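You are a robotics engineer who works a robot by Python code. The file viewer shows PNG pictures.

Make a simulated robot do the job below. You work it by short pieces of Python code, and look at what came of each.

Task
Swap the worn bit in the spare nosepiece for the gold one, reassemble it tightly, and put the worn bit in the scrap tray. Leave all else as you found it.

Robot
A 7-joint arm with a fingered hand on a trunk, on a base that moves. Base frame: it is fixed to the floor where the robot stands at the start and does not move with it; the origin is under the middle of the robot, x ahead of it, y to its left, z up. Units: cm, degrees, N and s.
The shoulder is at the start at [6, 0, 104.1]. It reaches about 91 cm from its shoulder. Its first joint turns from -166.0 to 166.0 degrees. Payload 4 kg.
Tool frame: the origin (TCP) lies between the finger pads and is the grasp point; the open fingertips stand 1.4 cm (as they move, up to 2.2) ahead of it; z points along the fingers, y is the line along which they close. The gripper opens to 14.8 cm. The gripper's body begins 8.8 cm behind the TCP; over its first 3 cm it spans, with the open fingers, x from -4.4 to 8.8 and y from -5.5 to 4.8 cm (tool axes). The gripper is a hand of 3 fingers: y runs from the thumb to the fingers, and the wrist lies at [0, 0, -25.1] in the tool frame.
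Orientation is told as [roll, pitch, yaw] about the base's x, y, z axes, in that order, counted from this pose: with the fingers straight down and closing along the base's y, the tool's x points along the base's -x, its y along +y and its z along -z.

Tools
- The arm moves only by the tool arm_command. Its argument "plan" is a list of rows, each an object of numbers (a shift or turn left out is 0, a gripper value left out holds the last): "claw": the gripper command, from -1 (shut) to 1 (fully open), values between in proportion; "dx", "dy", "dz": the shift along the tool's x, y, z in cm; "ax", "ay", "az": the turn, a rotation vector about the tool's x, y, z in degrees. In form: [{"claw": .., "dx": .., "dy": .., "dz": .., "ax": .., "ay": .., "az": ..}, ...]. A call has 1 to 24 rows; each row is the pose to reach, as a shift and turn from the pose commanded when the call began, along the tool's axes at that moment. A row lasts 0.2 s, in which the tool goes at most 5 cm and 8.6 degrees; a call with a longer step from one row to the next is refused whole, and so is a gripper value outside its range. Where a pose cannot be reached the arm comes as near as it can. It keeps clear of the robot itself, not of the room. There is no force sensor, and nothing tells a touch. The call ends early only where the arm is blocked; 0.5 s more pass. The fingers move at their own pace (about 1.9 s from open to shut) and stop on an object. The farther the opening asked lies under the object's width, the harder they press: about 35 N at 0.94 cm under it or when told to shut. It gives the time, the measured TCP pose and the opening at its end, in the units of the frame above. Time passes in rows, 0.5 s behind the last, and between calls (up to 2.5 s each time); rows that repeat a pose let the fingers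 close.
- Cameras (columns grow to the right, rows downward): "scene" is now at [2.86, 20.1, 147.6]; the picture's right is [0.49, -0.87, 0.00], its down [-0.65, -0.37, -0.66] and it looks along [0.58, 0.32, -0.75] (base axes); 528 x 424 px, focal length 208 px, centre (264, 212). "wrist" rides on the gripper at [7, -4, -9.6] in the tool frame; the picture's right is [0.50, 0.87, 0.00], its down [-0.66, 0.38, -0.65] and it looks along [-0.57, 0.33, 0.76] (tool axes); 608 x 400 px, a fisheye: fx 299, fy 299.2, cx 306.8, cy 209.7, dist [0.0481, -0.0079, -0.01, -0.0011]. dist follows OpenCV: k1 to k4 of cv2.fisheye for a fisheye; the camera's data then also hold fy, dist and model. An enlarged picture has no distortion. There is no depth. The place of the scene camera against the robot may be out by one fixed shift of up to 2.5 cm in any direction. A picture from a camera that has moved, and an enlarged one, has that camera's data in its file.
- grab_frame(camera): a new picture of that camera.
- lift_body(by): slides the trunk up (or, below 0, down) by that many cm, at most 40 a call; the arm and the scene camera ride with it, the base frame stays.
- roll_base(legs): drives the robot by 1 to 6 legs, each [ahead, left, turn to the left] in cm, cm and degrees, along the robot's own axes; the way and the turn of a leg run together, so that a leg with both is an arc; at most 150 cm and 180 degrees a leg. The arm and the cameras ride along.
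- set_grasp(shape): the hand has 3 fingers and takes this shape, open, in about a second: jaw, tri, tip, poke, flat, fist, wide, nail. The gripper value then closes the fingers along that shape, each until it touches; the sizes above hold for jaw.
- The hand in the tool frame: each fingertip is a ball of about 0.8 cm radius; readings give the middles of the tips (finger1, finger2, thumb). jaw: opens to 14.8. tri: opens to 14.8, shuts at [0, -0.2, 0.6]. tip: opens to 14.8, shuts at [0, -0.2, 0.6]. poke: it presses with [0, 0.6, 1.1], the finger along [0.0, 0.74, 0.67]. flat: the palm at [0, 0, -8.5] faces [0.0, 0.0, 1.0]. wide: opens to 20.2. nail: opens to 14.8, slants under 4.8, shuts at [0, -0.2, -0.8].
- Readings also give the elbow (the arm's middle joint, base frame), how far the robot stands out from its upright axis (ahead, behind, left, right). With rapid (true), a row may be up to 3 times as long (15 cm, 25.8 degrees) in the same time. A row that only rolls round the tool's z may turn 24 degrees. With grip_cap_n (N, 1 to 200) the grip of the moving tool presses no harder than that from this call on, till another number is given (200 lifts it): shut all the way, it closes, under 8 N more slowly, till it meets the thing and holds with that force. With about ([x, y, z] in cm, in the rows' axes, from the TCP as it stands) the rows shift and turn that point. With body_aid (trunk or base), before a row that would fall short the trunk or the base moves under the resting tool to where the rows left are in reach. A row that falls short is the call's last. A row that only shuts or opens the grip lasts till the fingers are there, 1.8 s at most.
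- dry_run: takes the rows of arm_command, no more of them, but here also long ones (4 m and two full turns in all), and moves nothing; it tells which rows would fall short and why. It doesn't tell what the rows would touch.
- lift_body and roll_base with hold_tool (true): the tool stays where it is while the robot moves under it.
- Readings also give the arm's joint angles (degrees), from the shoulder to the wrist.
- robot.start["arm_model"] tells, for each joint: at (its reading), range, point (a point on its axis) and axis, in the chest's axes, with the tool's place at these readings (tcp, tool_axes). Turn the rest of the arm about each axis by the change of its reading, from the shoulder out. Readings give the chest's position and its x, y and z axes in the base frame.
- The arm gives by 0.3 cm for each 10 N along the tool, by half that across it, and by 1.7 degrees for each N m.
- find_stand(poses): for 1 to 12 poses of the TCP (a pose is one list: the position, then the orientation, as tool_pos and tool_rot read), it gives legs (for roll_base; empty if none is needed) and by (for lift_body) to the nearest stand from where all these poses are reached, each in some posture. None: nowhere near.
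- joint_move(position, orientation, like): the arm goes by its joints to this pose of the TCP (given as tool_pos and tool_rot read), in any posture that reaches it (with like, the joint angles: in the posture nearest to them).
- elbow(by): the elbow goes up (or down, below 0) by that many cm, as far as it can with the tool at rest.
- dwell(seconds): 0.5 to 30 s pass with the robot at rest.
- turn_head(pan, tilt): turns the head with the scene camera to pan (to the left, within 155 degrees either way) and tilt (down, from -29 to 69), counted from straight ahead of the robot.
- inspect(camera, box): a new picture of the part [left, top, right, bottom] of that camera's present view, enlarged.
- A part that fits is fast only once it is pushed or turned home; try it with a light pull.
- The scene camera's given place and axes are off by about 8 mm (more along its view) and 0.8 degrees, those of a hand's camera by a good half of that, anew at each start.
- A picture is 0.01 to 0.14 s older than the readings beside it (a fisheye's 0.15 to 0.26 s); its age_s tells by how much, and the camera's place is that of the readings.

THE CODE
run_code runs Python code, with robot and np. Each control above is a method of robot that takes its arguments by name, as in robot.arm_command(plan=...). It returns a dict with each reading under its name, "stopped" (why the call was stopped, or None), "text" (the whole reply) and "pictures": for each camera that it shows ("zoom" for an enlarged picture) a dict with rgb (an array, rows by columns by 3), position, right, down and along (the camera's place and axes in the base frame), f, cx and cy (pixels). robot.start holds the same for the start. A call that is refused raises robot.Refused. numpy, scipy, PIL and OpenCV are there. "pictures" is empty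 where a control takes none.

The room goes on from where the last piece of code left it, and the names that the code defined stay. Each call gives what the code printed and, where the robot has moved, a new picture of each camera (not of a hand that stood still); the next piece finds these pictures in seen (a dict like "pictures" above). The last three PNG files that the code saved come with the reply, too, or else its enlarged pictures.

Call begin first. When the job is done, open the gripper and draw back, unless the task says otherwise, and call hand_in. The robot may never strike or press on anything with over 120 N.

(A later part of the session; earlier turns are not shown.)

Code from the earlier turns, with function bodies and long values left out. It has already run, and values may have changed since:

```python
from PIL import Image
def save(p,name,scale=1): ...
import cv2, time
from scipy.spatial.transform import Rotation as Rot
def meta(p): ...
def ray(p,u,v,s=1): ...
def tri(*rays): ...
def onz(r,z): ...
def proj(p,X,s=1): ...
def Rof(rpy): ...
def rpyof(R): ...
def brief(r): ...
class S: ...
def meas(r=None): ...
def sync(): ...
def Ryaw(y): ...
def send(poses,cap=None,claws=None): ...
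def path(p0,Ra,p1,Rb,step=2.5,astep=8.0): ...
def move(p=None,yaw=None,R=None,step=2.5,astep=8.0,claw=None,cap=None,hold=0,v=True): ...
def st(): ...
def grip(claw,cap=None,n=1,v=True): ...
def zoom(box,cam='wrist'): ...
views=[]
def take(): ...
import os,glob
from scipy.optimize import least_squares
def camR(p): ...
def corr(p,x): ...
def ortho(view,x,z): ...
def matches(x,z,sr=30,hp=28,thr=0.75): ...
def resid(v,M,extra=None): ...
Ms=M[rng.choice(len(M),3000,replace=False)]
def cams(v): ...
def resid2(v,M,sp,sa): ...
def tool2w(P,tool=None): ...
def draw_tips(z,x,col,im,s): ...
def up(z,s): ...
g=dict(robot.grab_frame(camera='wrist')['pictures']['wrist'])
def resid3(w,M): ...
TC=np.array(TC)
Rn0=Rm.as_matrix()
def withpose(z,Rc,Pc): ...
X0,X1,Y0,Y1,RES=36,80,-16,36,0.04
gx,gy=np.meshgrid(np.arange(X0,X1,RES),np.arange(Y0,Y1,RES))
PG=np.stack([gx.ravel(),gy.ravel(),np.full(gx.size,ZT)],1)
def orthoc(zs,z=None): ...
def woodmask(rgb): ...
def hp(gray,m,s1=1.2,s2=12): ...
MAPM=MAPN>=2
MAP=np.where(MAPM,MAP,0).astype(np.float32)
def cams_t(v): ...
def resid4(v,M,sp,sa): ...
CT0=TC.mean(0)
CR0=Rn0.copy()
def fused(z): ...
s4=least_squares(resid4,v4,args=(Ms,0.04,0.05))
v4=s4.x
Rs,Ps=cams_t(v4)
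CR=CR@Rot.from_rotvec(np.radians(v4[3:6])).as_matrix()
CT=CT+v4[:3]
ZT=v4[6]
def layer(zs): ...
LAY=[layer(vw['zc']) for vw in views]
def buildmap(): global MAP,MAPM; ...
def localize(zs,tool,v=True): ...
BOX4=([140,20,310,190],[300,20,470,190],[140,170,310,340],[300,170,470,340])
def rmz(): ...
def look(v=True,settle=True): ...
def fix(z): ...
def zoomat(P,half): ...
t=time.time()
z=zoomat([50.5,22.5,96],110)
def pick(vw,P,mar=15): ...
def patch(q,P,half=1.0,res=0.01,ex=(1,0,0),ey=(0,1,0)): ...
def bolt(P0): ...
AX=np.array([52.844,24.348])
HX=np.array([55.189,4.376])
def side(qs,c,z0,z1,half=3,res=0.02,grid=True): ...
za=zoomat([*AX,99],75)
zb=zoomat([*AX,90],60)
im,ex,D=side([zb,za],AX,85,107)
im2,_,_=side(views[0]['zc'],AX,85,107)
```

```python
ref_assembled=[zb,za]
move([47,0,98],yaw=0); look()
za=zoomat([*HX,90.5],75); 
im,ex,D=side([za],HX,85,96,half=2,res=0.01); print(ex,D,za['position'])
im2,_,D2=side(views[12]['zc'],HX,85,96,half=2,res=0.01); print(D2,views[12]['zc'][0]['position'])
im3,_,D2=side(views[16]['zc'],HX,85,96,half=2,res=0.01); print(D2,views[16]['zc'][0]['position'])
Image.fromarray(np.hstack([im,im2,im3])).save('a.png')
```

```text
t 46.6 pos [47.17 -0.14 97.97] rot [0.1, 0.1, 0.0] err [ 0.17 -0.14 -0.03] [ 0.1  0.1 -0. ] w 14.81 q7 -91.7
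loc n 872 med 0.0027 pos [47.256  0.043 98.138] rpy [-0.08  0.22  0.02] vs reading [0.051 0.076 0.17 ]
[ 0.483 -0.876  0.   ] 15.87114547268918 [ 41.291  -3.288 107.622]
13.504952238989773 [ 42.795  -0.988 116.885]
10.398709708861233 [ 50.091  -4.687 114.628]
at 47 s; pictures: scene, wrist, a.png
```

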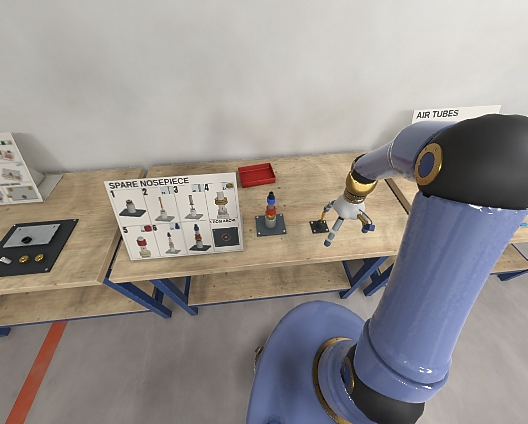

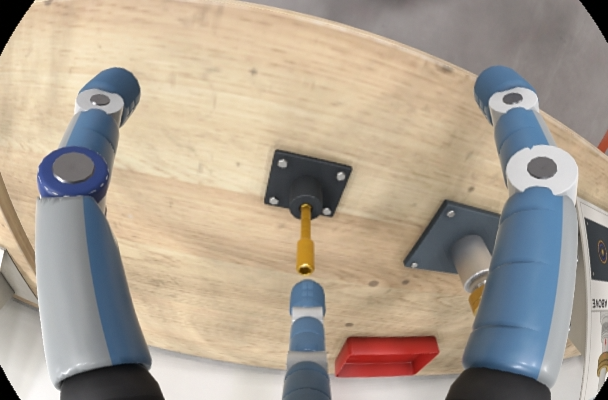

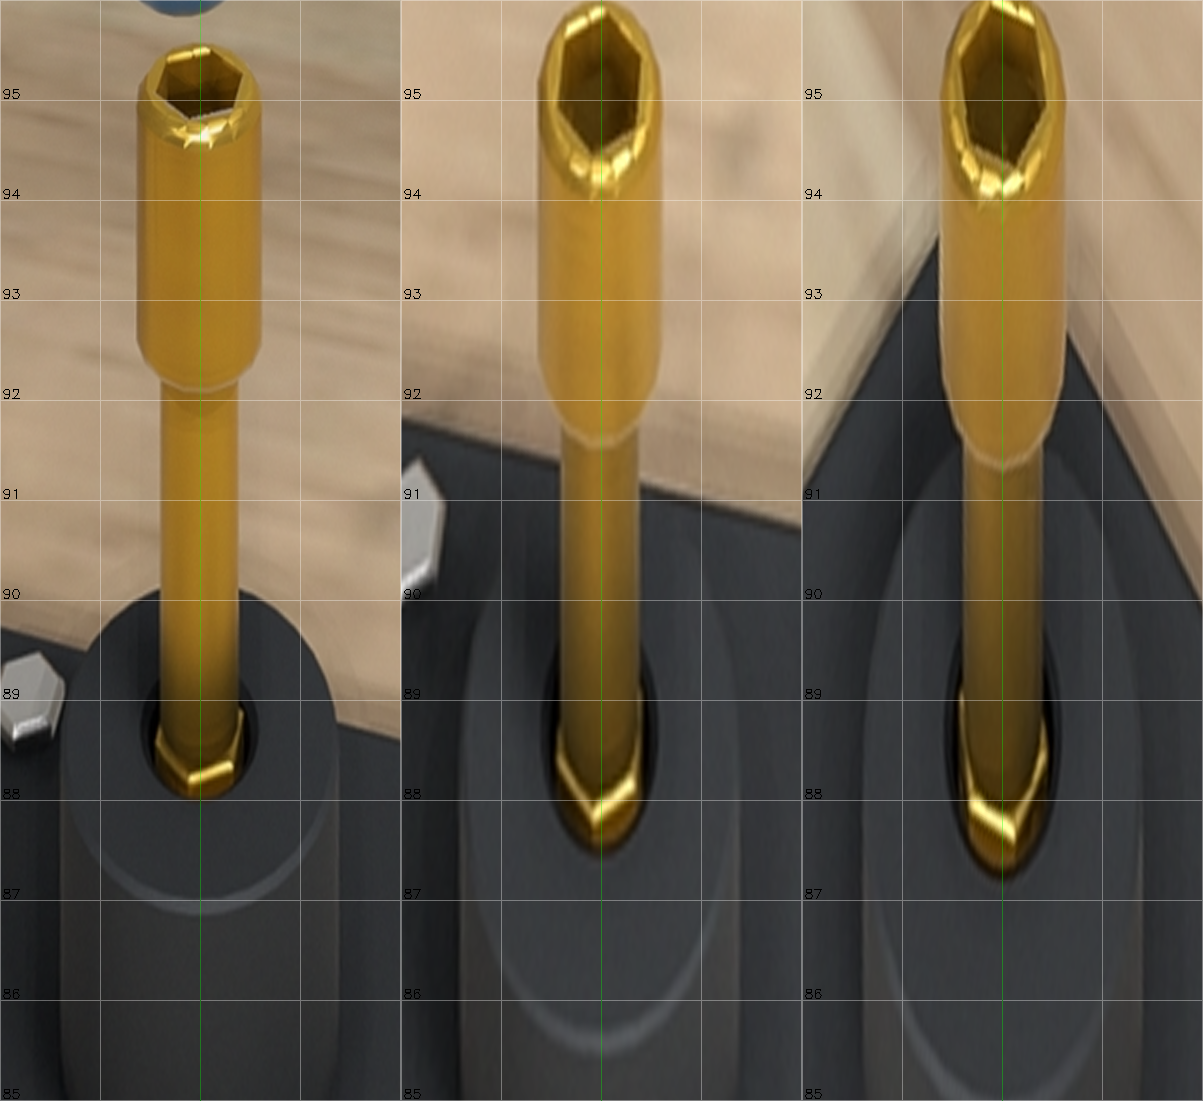

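```python
move([47,0,108],yaw=0)
ims=[]
for c in (0.0,-0.3,-0.6,-0.8,-1.0):
    grip(c,n=3)
    if c in(-0.3,-0.8): ims.append(zoom([325,155,395,225],'scene')['rgb']); ims.append(zoom([200,60,410,400])['rgb'])
rmz()
Image.fromarray(np.hstack([ims[0],ims[2]]).astype(np.uint8)).save('a.png'); Image.fromarray(np.hstack([ims[1],ims[3]]).astype(np.uint8)).save('b.png')
```

```text
t 48.2 pos [ 47.24   0.2  108.09] rot [0.0, 0.0, 0.0] err [0.24 0.2  0.09] [ 0.  0. -0.] w 14.81 q7 -90.4
t 51.0 pos [ 47.11   0.22 108.14] rot [0.0, 0.1, 0.0] err [0.11 0.22 0.14] [0.  0.1 0. ] w 7.33 q7 -90.4
  tips [[3.88, 2.23, 0.66], [-3.86, 2.33, 0.53], [0.04, -4.49, 0.6]]
t 52.4 pos [ 47.11   0.22 108.14] rot [0.0, 0.1, 0.0] err [0.11 0.22 0.14] [0.  0.1 0. ] w 5.15 q7 -90.4
  tips [[2.86, 1.74, 0.54], [-2.92, 1.58, 0.55], [-0.03, -3.39, 0.53]]
t 54.0 pos [ 47.11   0.22 108.14] rot [0.0, 0.1, 0.0] err [0.11 0.22 0.14] [0.  0.1 0. ] w 2.95 q7 -90.4
  tips [[1.9, 1.14, 0.63], [-1.9, 1.08, 0.64], [-0.01, -2.24, 0.57]]
t 55.4 pos [ 47.11   0.22 108.14] rot [0.0, 0.1, 0.0] err [0.11 0.22 0.14] [0.  0.1 0. ] w 1.32 q7 -90.4
  tips [[1.3, 0.72, 0.66], [-1.34, 0.76, 0.6], [0.02, -1.51, 0.6]]
t 56.6 pos [ 47.11   0.22 108.14] rot [0.0, 0.1, 0.0] err [0.11 0.22 0.14] [0.  0.1 0. ] w 0.0 q7 -90.4
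  tips [[0.45, 0.34, 0.59], [-0.53, 0.27, 0.58], [-0.01, -0.67, 0.55]]
at 57 s; pictures: scene, wrist, a.png, b.png
```

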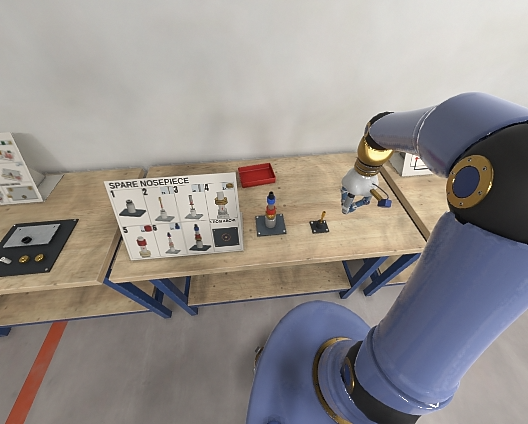

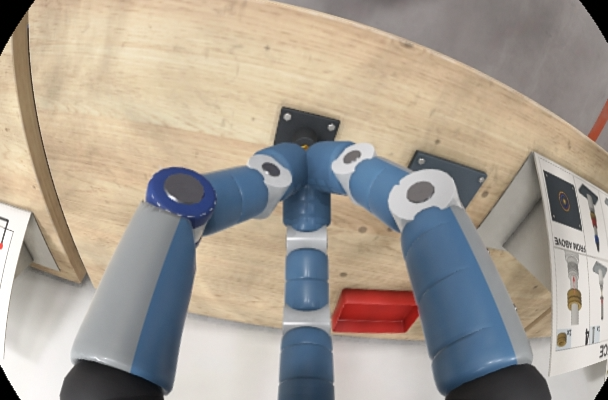

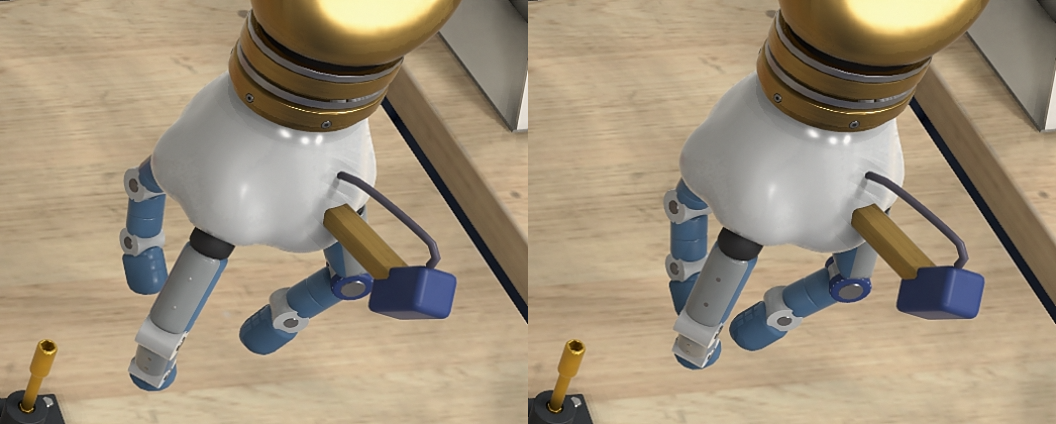

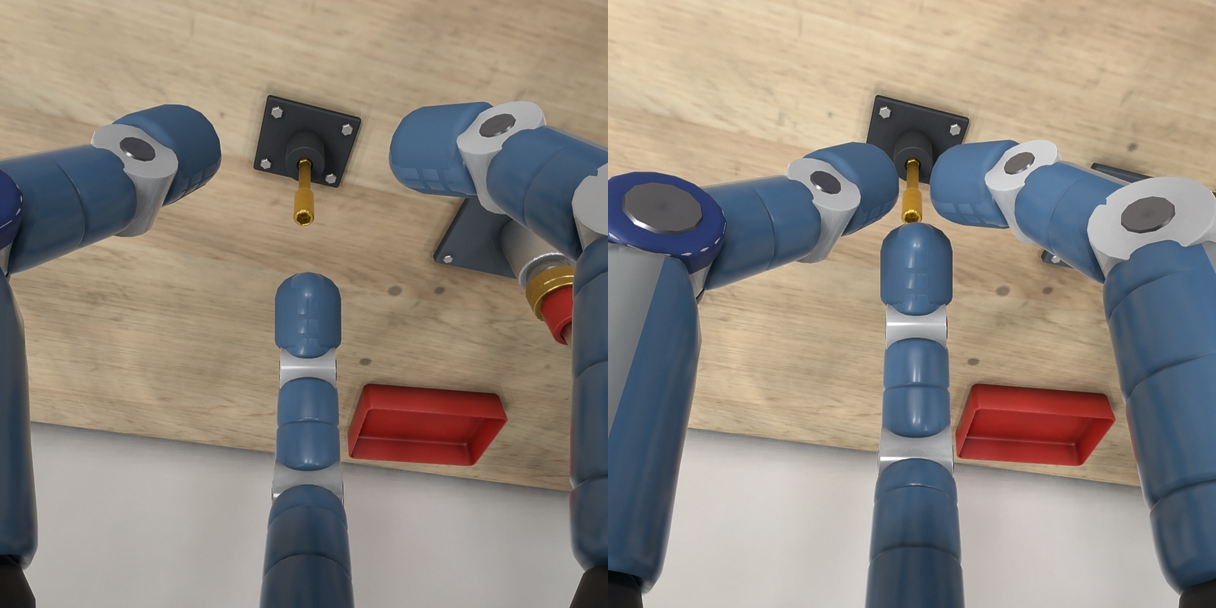

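```python
def cw(w): return w/7.4-1
def servo(p,R,tol=0.03,atol=0.25,n=5,v=True,about=None,zt=None):
    p=np.array(p,float); ab=np.zeros(3) if about is None else np.array(about,float)
    for i in range(n+1):
        tp,tR=look(v=False)
        e=p-(tp+tR@ab); a=Rot.from_matrix(R@tR.T).as_rotvec(degrees=True)
        if v: print('  servo',i,'err',e,a.round(2))
        if (np.linalg.norm(e[:2])<tol and abs(e[2])<(zt or 2*tol) and np.linalg.norm(a)<atol) or i==n: break
        Rn=Rot.from_rotvec(np.radians(a)).as_matrix()@S.R
        pn=S.p+S.R@ab+e-Rn@ab
        move(pn,R=Rn,v=False)
    return e
grip(cw(5.5),n=2)
move([47,10,111],yaw=10); move([*AX,110],yaw=15)
t=time.time(); servo([*AX,110],Ryaw(15)); print(time.time()-t); st()
```

```text
t 57.8 pos [ 47.11   0.22 108.14] rot [0.0, 0.1, 0.0] err [0.11 0.22 0.14] [0.  0.1 0. ] w 5.58 q7 -90.4
  tips [[3.09, 1.8, 0.6], [-3.12, 1.84, 0.57], [-0.03, -3.53, 0.62]]
t 59.3 pos [ 47.33  10.18 110.97] rot [-0.4, 0.2, 9.8] err [ 0.33  0.18 -0.03] [-0.43  0.13 -0.2 ] w 5.57 q7 -84.8
t 61.1 pos [ 53.12  24.68 110.03] rot [-0.4, 0.1, 14.7] err [0.276 0.332 0.03 ] [-0.41 -0.01 -0.3 ] w 5.57 q7 -75.0
  servo 0 err [-0.307 -0.116 -0.018] [0.21 0.03 0.32]
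  servo 1 err [-0.049  0.124  0.001] [ 0.2   0.06 -0.18]
  servo 2 err [ 0.041 -0.001 -0.039] [-0.29 -0.04 -0.18]
  servo 3 err [-0.024 -0.008 -0.009] [0.22 0.03 0.32]
  servo 4 err [-0.051  0.074  0.016] [-0.28 -0.05 -0.19]
  servo 5 err [ 0.053 -0.022  0.04 ] [0.23 0.04 0.32]
62.18586468696594
t 66.7 pos [ 52.85  24.46 109.94] rot [-0.2, 0.0, 14.7] err [ 0.396  0.039 -0.011] [-0.25 -0.09 -0.39] w 5.57 q7 -74.9
at 67 s; pictures: scene, wrist, 198_zoom.png, 199_zoom.png, 200_zoom.png
```

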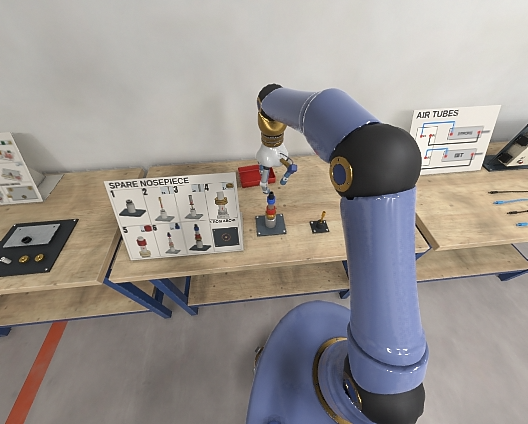

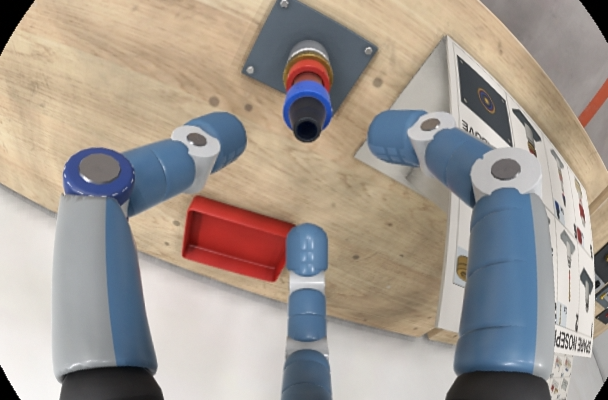

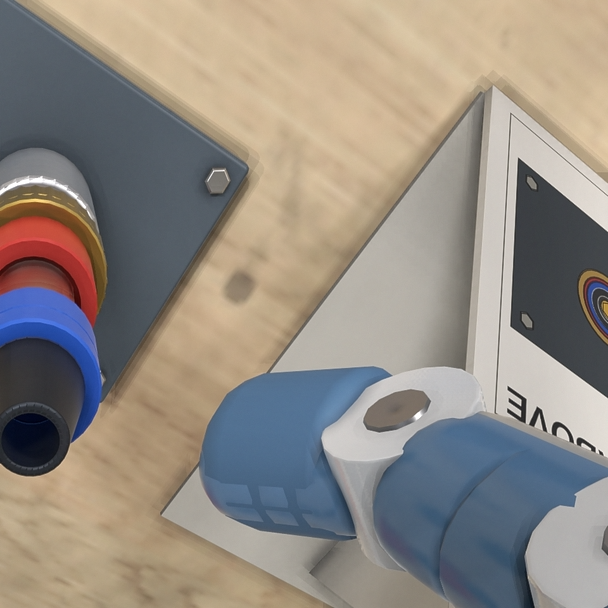

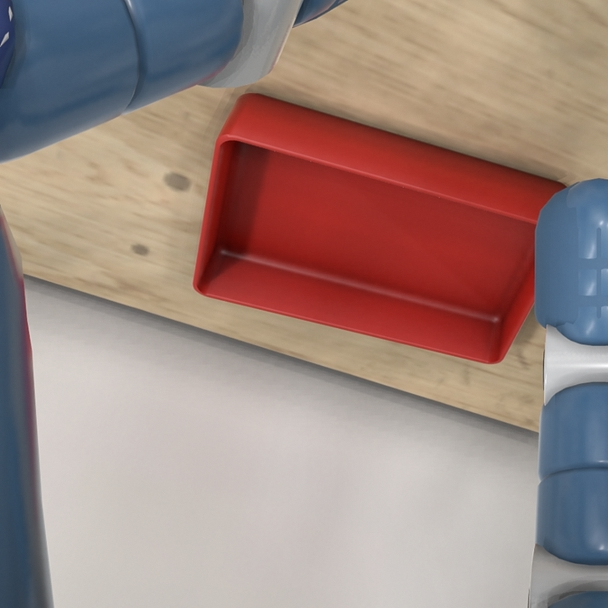

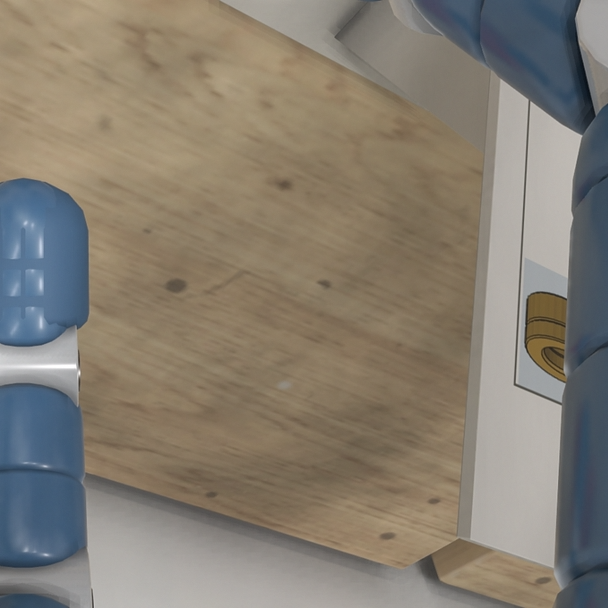

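```python
def servo(p,R=None,tol=0.04,atol=0.45,n=4,v=True,about=None,zt=None,gain=0.85):
    p=np.array(p,float); ab=np.zeros(3) if about is None else np.array(about,float)
    for i in range(n+1):
        tp,tR=look(v=False)
        e=p-(tp+tR@ab); a=np.zeros(3) if R is None else Rot.from_matrix(R@tR.T).as_rotvec(degrees=True)
        if v: print('  servo',i,'err',e,a.round(2))
        if (np.linalg.norm(e[:2])<tol and abs(e[2])<(zt or 2*tol) and np.abs(a).max()<atol) or i==n: break
        a=np.where(np.abs(a)<atol,0,a-0.2*np.sign(a))
        Rn=Rot.from_rotvec(np.radians(a)).as_matrix()@S.R
        move(S.p+S.R@ab+gain*e-Rn@ab,R=Rn,v=False)
    return e
def rel(d,**k): return move(S.p+np.array(d,float),**k)
def view(name='a.png',box=(207,60,407,260),sbox=None,sc=1):
    a=zoom(box)['rgb'].astype(np.uint8)
    if sbox is None:
        s=robot.grab_frame(camera='scene')['pictures']['scene']; u,v_=proj(s,meas()[0]+np.array([-1.8,-1.7,-0.5])); sbox=[u-31,v_-25,u+31,v_+25]
    b=zoom(sbox,'scene')['rgb'].astype(np.uint8); b=cv2.resize(b,(757,608),interpolation=cv2.INTER_CUBIC)
    Image.fromarray(np.hstack([a,b])).save(name); rmz()
rel([0,0,-8.05],step=1.0)
servo([*AX,101.9],Ryaw(15)); view()
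```

```text
t 69.0 pos [ 52.83  24.51 101.97] rot [-0.2, 0.1, 14.7] err [0.376 0.089 0.069] [-0.27  0.01 -0.39] w 5.57 q7 -74.3
  servo 0 err [ 0.02  -0.054 -0.035] [0.23 0.03 0.32]
  servo 1 err [-0.009  0.035 -0.014] [0.22 0.04 0.32]
at 70 s; pictures: scene, wrist, a.png
```

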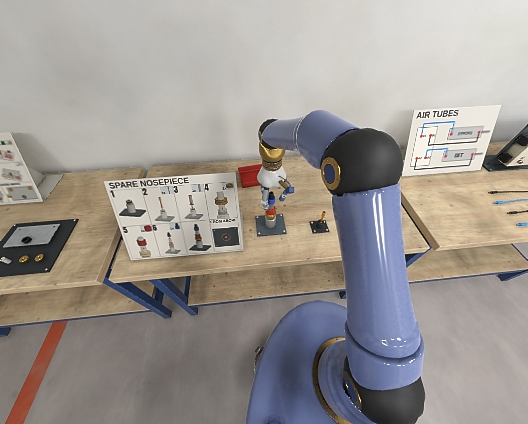

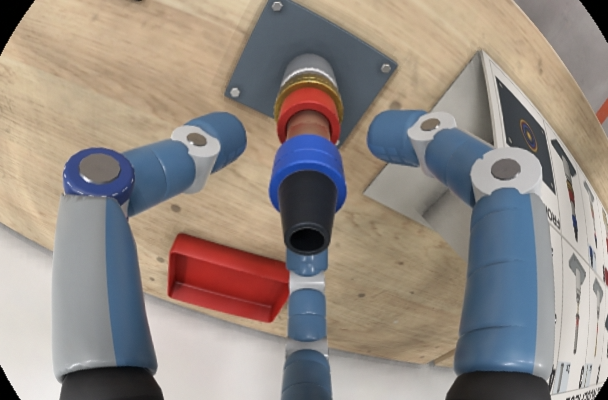

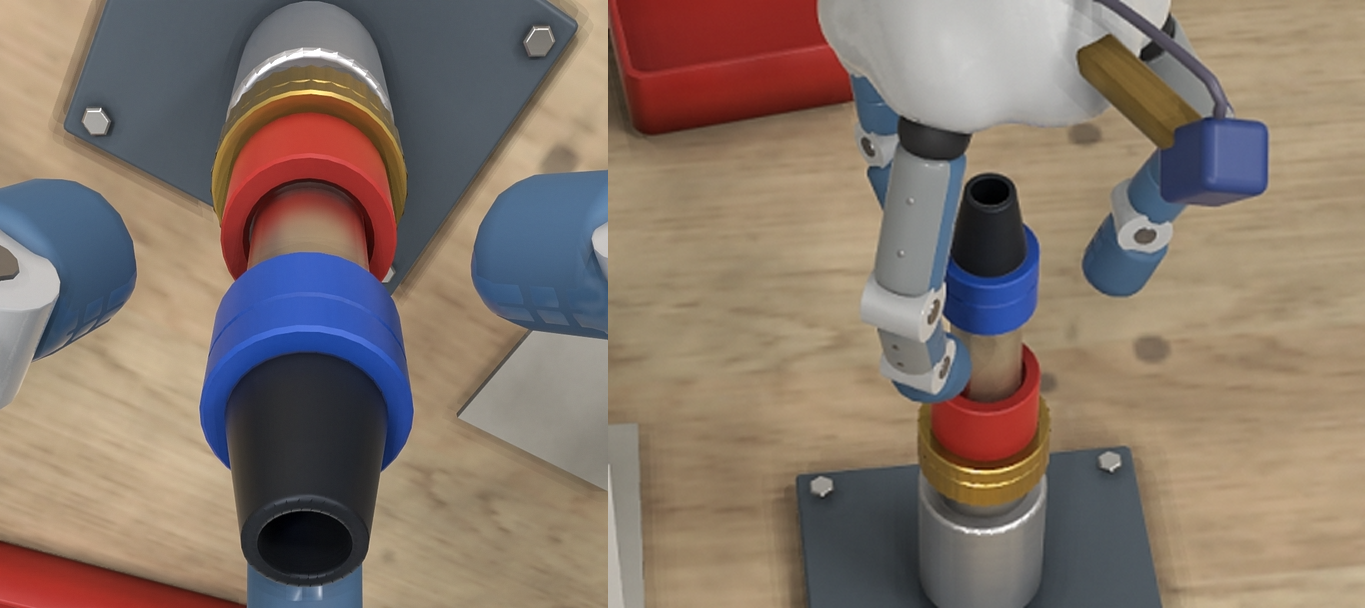

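```python
grip(cw(3.4),n=2); grip(-1,cap=20,n=3); look()
ref_cap=zoomat([*AX,100],80)
rel([0,0,0.4],step=0.1); look(); print(S.last['fingertips'])
z=zoomat([*AX,100],80)
Image.fromarray(np.hstack([ref_cap['rgb'],z['rgb']]).astype(np.uint8)).save('a.png')
```

```text
t 72.1 pos [ 52.81  24.46 102.04] rot [-0.2, 0.0, 14.7] err [0.339 0.085 0.169] [-0.25 -0.09 -0.39] w 3.26 q7 -74.3
  tips [[1.84, 1.17, 0.51], [-1.89, 1.08, 0.49], [-0.01, -2.22, 0.51]]
t 73.4 pos [ 52.82  24.34 101.71] rot [-0.3, 0.0, 14.6] err [ 0.349 -0.035 -0.161] [-0.34 -0.11 -0.49] w 3.16 q7 -74.3
  tips [[1.71, 0.99, 0.41], [-1.67, 0.99, 0.37], [0.02, -2.0, 0.41]]
loc n 150 med 0.0022 pos [ 52.838  24.334 101.889] rpy [-0.23  0.02 14.66] vs reading [-0.009 -0.108  0.134]
t 75.1 pos [ 52.7   24.41 102.04] rot [-0.3, 0.1, 14.7] err [ 0.229  0.035 -0.231] [-0.37 -0.02 -0.39] w 3.08 q7 -74.3
loc n 151 med 0.0022 pos [ 52.821  24.33  102.023] rpy [-0.23  0.11 14.66] vs reading [ 0.039 -0.106  0.029]
[[1.74, 1.02, 0.53], [-1.65, 1.14, 0.46], [0.02, -2.0, 0.41]]
at 76 s; pictures: scene, wrist, a.png
```

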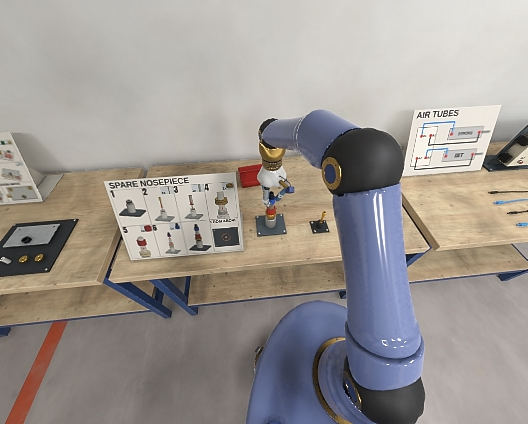

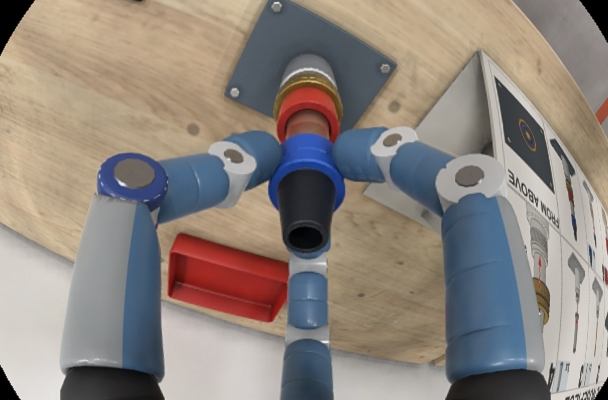

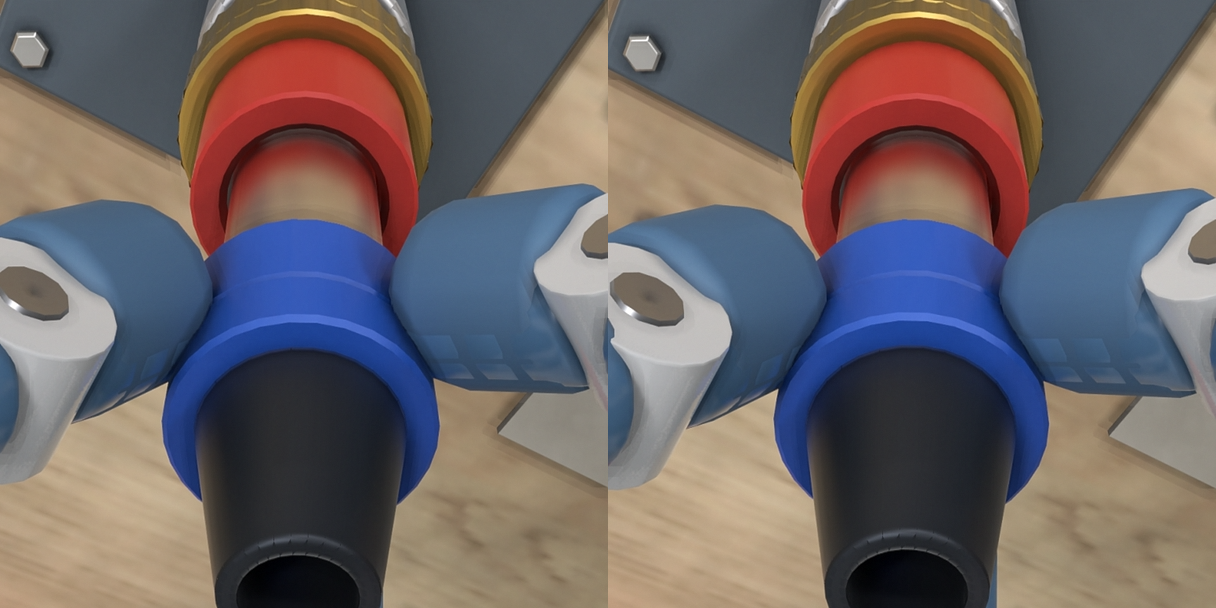

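```python
rel([0,0,0.3],step=0.1); look(); print(S.last['fingertips'])
z=zoomat([*AX,100],80)
Image.fromarray(np.hstack([ref_cap['rgb'],z['rgb']]).astype(np.uint8)).save('a.png')
```

```text
t 76.7 pos [ 52.78  24.54 102.31] rot [-0.2, 0.1, 14.6] err [ 0.309  0.165 -0.261] [-0.27  0.01 -0.49] w 3.06 q7 -74.3
loc n 151 med 0.0025 pos [ 52.828  24.338 102.3  ] rpy [-0.21  0.04 14.65] vs reading [ 0.017 -0.183  0.092]
[[1.74, 1.02, 0.53], [-1.65, 1.14, 0.46], [0.02, -2.0, 0.41]]
at 77 s; pictures: scene, wrist, a.png
```

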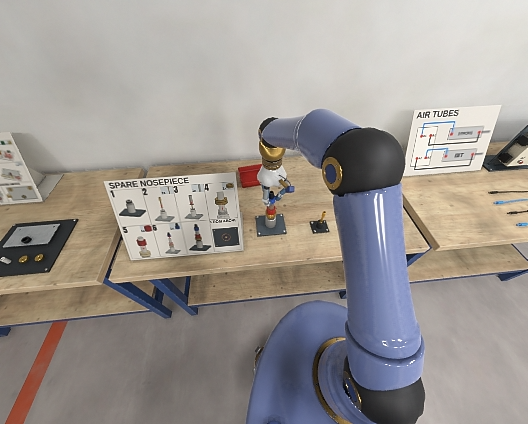

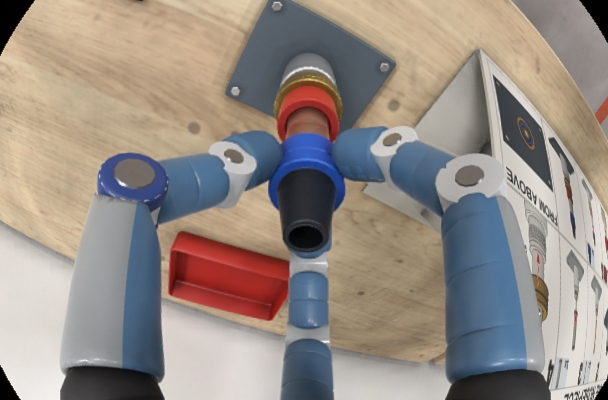

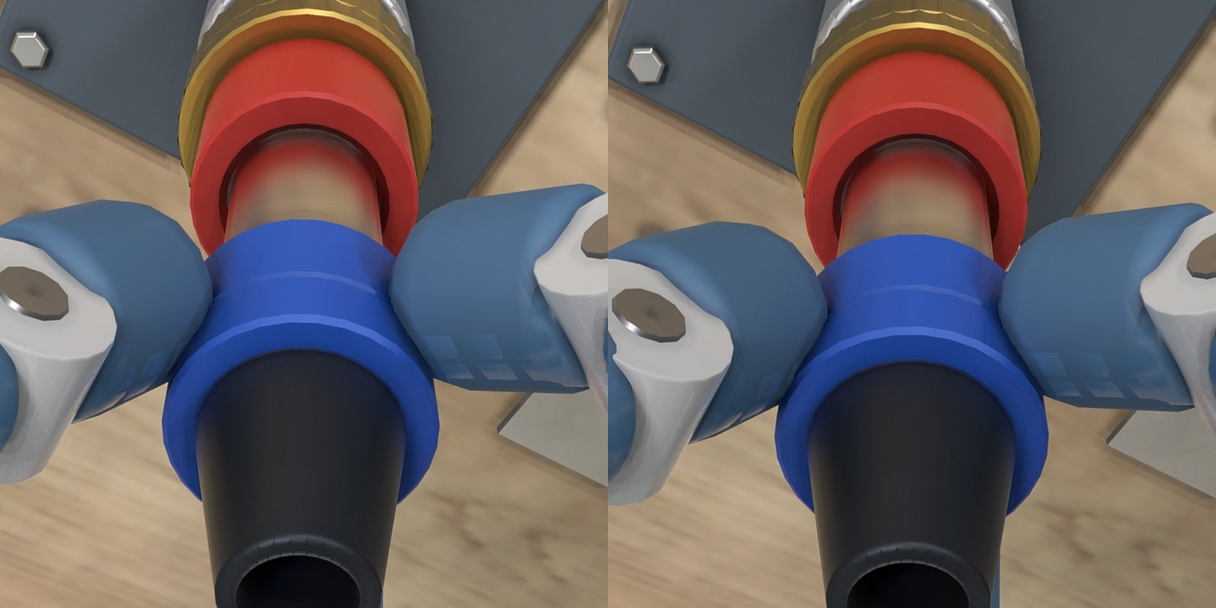

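```python
for i in range(3):
    rel([0,0,0.5],step=0.15); look()
rel([0,0,2.5],step=0.4); look(); view()
```

```text
t 78.4 pos [ 52.88  24.45 103.04] rot [-0.2, 0.0, 14.7] err [ 0.409  0.075 -0.031] [-0.25 -0.09 -0.39] w 3.04 q7 -74.4
loc n 159 med 0.0024 pos [ 52.864  24.313 103.123] rpy [-0.22  0.02 14.68] vs reading [-0.03  -0.189  0.097]
t 79.9 pos [ 52.68  24.48 103.52] rot [-0.2, 0.0, 14.7] err [ 0.209  0.105 -0.051] [-0.25 -0.09 -0.39] w 3.06 q7 -74.3
loc n 161 med 0.0026 pos [ 52.795  24.347 103.572] rpy [-0.23  0.02 14.68] vs reading [ 0.06  -0.13   0.037]
t 81.6 pos [ 52.86  24.38 103.98] rot [-0.2, 0.0, 14.7] err [ 0.389  0.005 -0.091] [-0.25 -0.09 -0.39] w 3.05 q7 -74.4
loc n 162 med 0.0024 pos [ 52.876  24.314 104.132] rpy [-0.22  0.03 14.68] vs reading [-0.073 -0.098  0.078]
t 83.9 pos [ 52.75  24.43 106.59] rot [-0.2, 0.0, 14.7] err [0.279 0.055 0.019] [-0.25 -0.09 -0.39] w 3.05 q7 -74.5
loc n 187 med 0.0023 pos [ 52.845  24.26  106.626] rpy [-0.22  0.01 14.68] vs reading [ 0.086 -0.161  0.07 ]
at 84 s; pictures: scene, wrist, a.png
```

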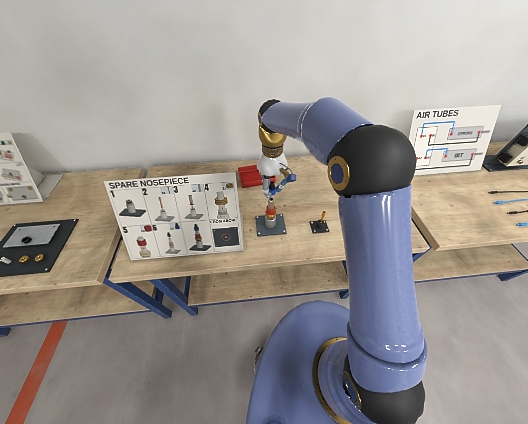

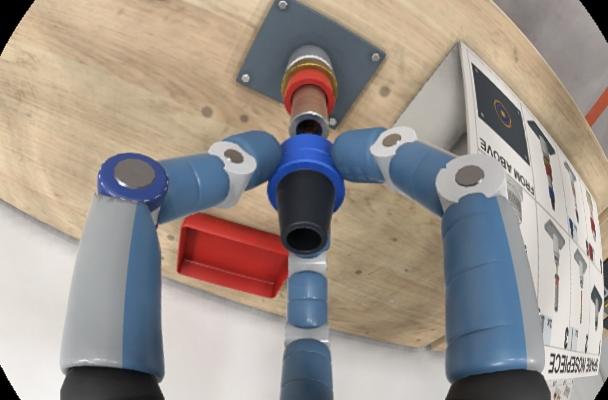

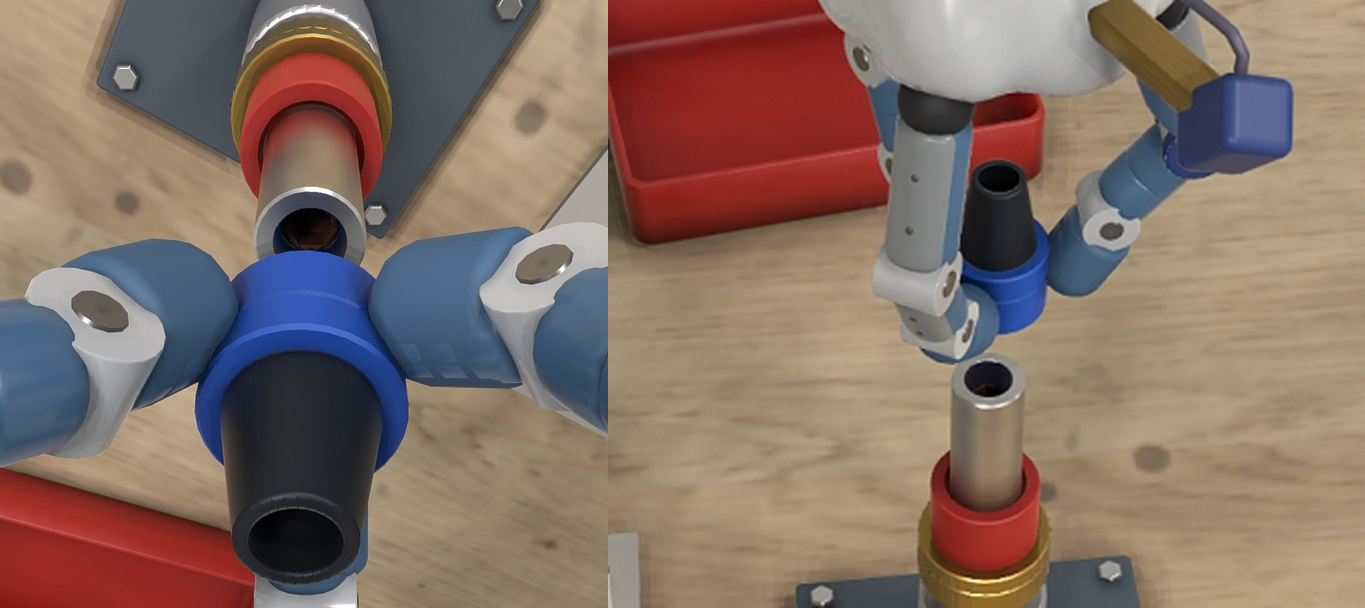

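```python
cap_held=zoomat(tool2w([0,0,0],S.T),80)
move([52,10,107]); move([52,-7,102]); move([51.7,-7,89]); look()
tp,tR=S.T; dz=(ZT+1.61+0.3)-tp[2]; rel([0,0,dz],step=0.5); look(); view()
```

```text
t 86.0 pos [ 52.13  10.12 107.16] rot [-0.2, 0.0, 14.7] err [0.13 0.12 0.16] [-0.25 -0.09 -0.39] w 3.08 q7 -90.7
t 88.0 pos [ 52.06  -7.05 102.16] rot [-0.1, 0.0, 14.6] err [ 0.06 -0.05  0.16] [-0.15 -0.06 -0.49] w 3.08 q7 -113.7
t 89.8 pos [52.01 -7.03 89.15] rot [-0.2, 0.1, 14.6] err [ 0.31 -0.03  0.15] [-0.27  0.01 -0.49] w 3.08 q7 -113.1
loc n 217 med 0.0041 pos [52.017 -6.955 89.265] rpy [-0.25  0.03 14.67] vs reading [-0.045  0.117  0.11 ]
t 91.7 pos [51.93 -6.99 86.82] rot [-0.2, 0.0, 14.6] err [0.23  0.01  0.051] [-0.25 -0.09 -0.49] w 3.08 q7 -113.0
loc n 126 med 0.0046 pos [51.899 -6.968 86.997] rpy [-0.25  0.03 14.66] vs reading [-0.116  0.089  0.117]
at 92 s; pictures: scene, wrist, a.png
```

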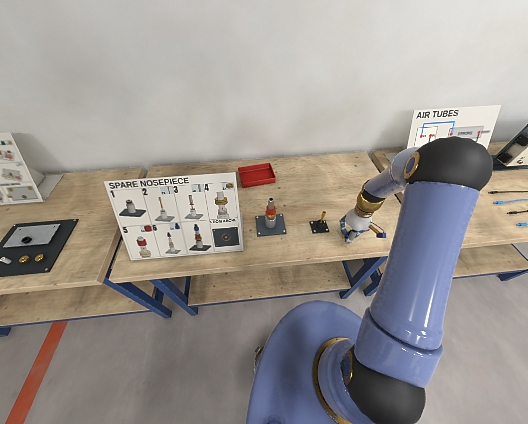

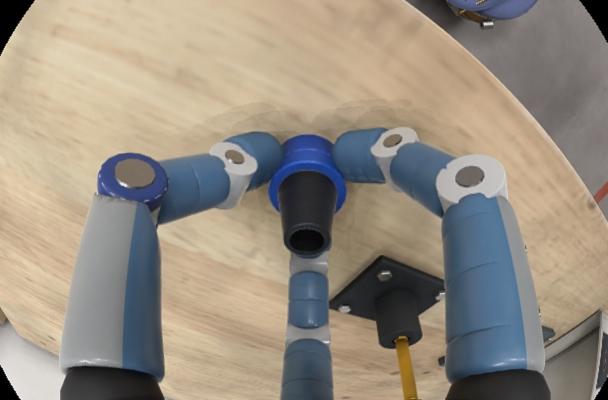

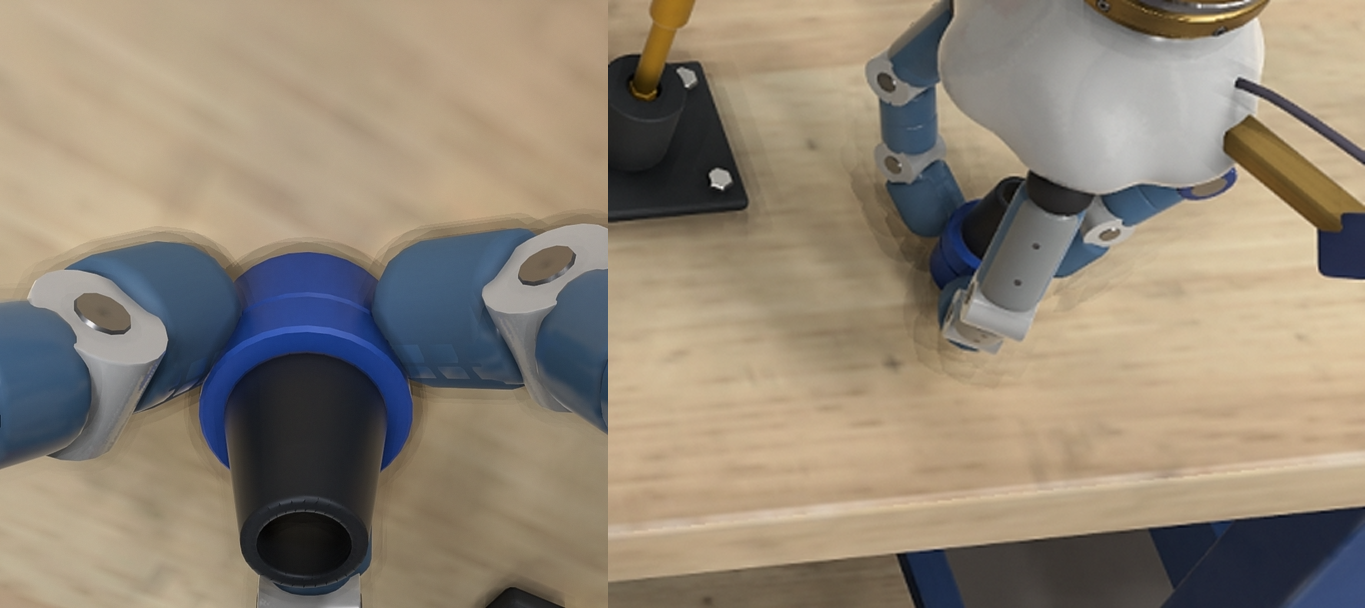

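```python
rel([0,0,-0.3],step=0.1); look()
def release(w0,w1):
    ws=np.linspace(w0,w1,5); send([(S.p.copy(),S.R.copy())]*6,claws=[cw(w) for w in ws]+[cw(w1)]); st()
release(3.0,5.0); look()
PARK={'cap':S.T[0][:2].copy()}
rel([0,0,6],step=1.0); look(); view()
```

```text
t 93.0 pos [51.95 -7.01 86.59] rot [-0.2, 0.0, 14.6] err [ 0.25  -0.01   0.121] [-0.25 -0.09 -0.49] w 3.16 q7 -112.9
loc n 116 med 0.0049 pos [51.921 -6.963 86.753] rpy [-0.26  0.04 14.67] vs reading [-0.016  0.019  0.133]
t 95.8 pos [51.83 -7.04 86.49] rot [-0.2, 0.0, 14.6] err [ 0.13  -0.04   0.021] [-0.25 -0.09 -0.49] w 4.87 q7 -112.9
loc n 136 med 0.0056 pos [51.923 -6.962 86.691] rpy [-0.24  0.03 14.67] vs reading [0.025 0.106 0.167]
t 97.9 pos [51.86 -6.99 92.64] rot [-0.2, 0.0, 14.7] err [0.16  0.01  0.171] [-0.25 -0.09 -0.39] w 4.88 q7 -113.6
loc n 380 med 0.0033 pos [51.803 -6.904 92.694] rpy [-0.25  0.02 14.67] vs reading [-0.082  0.041  0.097]
at 98 s; pictures: scene, wrist, a.png
```

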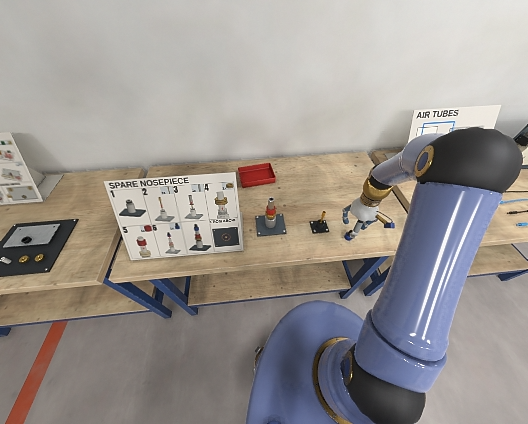

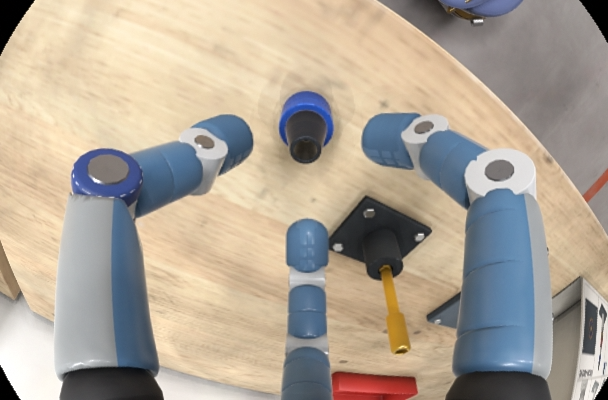

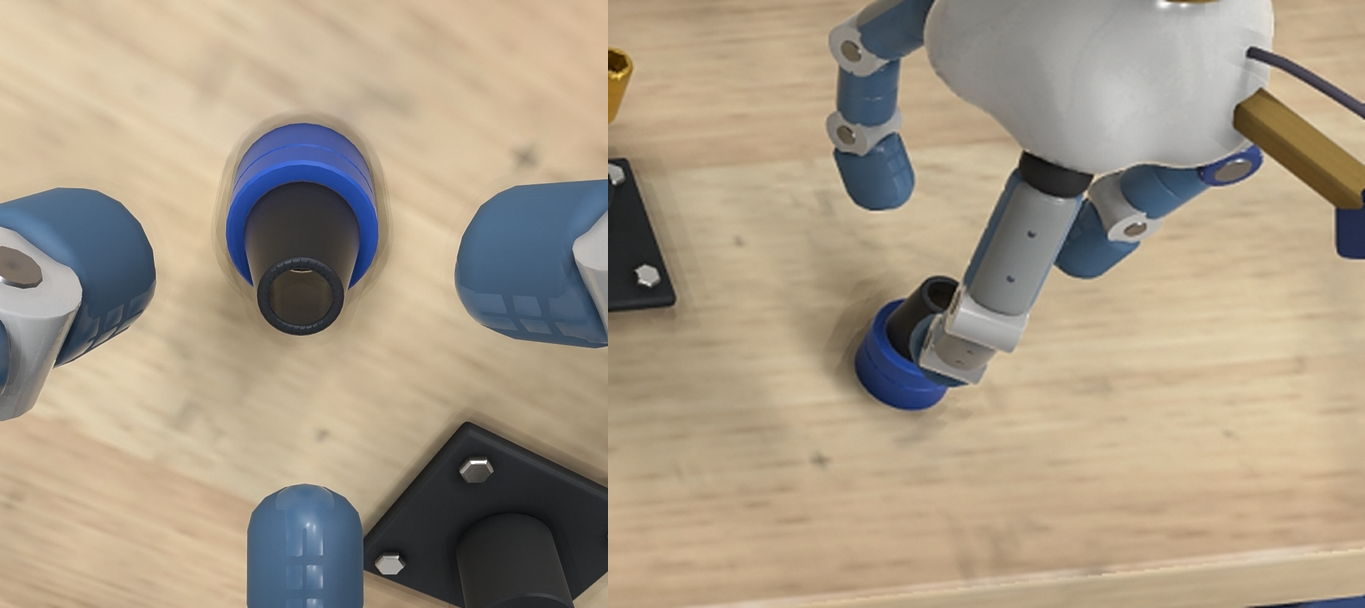

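```python
S.p=S.p+np.array([0.25,0.03,0.15])
grip(cw(6.0),n=1,v=False)
move([51,-7,104]); move([47,14,106],yaw=15); look()
za=zoomat([*AX,99],70)
im,ex,D=side([za],AX,91,104,half=2.5,res=0.0125); print(D,za['position']); Image.fromarray(im).save('a.png')
move([50,20,107]); move([*AX,107]); servo([*AX,107],Ryaw(15),tol=0.08)
```

```text
t 100.6 pos [ 50.99  -7.13 104.06] rot [-0.2, 0.0, 14.7] err [-0.01 -0.13  0.06] [-0.25 -0.09 -0.39] w 5.84 q7 -113.4
t 102.8 pos [ 46.94  14.04 105.89] rot [-0.2, 0.1, 14.6] err [-0.06  0.04 -0.11] [-0.22  0.05 -0.4 ] w 5.84 q7 -82.7
loc n 438 med 0.0021 pos [ 47.037  14.076 105.939] rpy [-0.24  0.02 14.67] vs reading [0.041 0.013 0.061]
18.456919182683365 [ 42.07    9.362 115.411]
t 104.2 pos [ 50.06  20.24 106.8 ] rot [-0.2, 0.2, 14.7] err [ 0.06  0.24 -0.2 ] [-0.24  0.14 -0.3 ] w 5.84 q7 -77.1
t 105.2 pos [ 52.85  24.5  106.77] rot [-0.2, 0.2, 14.7] err [ 0.006  0.152 -0.23 ] [-0.24  0.14 -0.3 ] w 5.84 q7 -73.8
  servo 0 err [ 0.044 -0.027  0.16 ] [0.24 0.02 0.33]
at 106 s; pictures: scene, wrist, a.png
```

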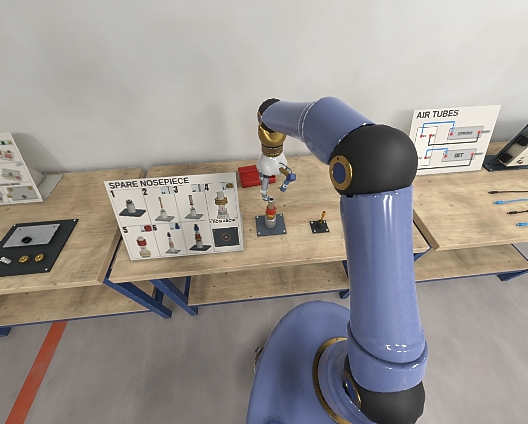

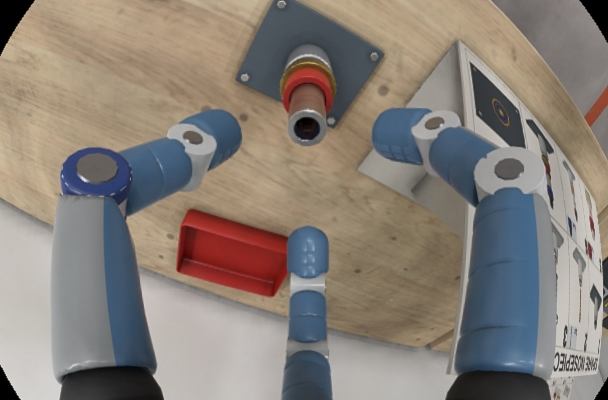

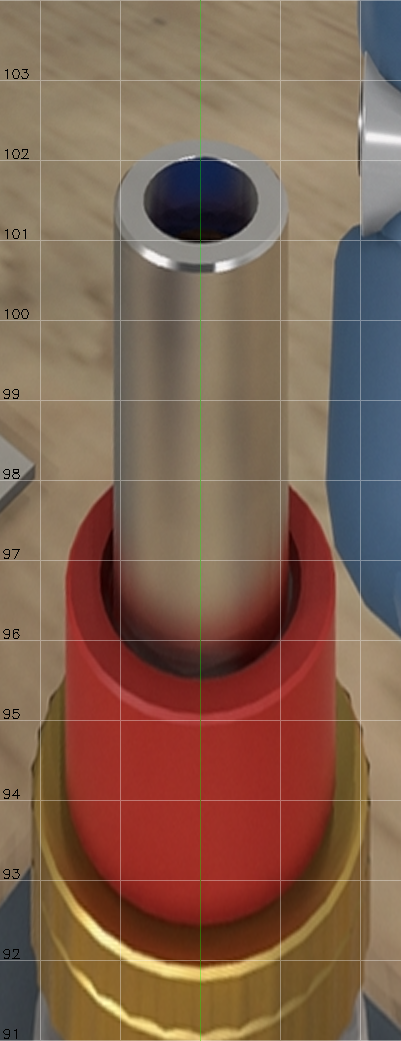

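```python
rel([0,0,96.35-S.T[0][2]],step=1.0); servo([*AX,96.35],Ryaw(15),tol=0.05)
grip(cw(4.0),n=2,v=False); grip(-1,cap=10,n=3); look(); T_collar=S.T
rel([0,0,0.8],step=0.2); look(); view()
```

```text
t 108.3 pos [52.85 24.26 96.42] rot [-0.3, 0.1, 14.8] err [ 0.006 -0.088 -0.09 ] [-0.32  0.02 -0.2 ] w 5.84 q7 -72.9
  servo 0 err [-0.039  0.107 -0.061] [0.24 0.02 0.32]
  servo 1 err [-0.042  0.104 -0.068] [0.23 0.02 0.32]
  servo 2 err [-0.032 -0.057 -0.033] [0.24 0.02 0.32]
  servo 3 err [-0.055  0.028 -0.002] [0.24 0.02 0.32]
  servo 4 err [0.035 0.032 0.023] [0.24 0.03 0.32]
t 115.4 pos [52.77 24.46 96.24] rot [-0.2, 0.0, 14.8] err [ 0.07  -0.043 -0.13 ] [-0.19 -0.05 -0.2 ] w 2.95 q7 -72.7
  tips [[1.89, 1.04, 0.45], [-1.9, 1.19, 0.48], [0.06, -2.13, 0.61]]
loc n 130 med 0.003 pos [52.821 24.333 96.374] rpy [-0.24  0.04 14.68] vs reading [-0.014 -0.168  0.132]
t 117.0 pos [52.71 24.63 96.94] rot [-0.2, 0.0, 14.8] err [ 0.01   0.127 -0.23 ] [-0.19 -0.05 -0.2 ] w 2.95 q7 -72.8
loc n 127 med 0.0023 pos [52.855 24.371 97.065] rpy [-0.23  0.02 14.68] vs reading [ 0.027 -0.197  0.143]
at 118 s; pictures: scene, wrist, a.png
```

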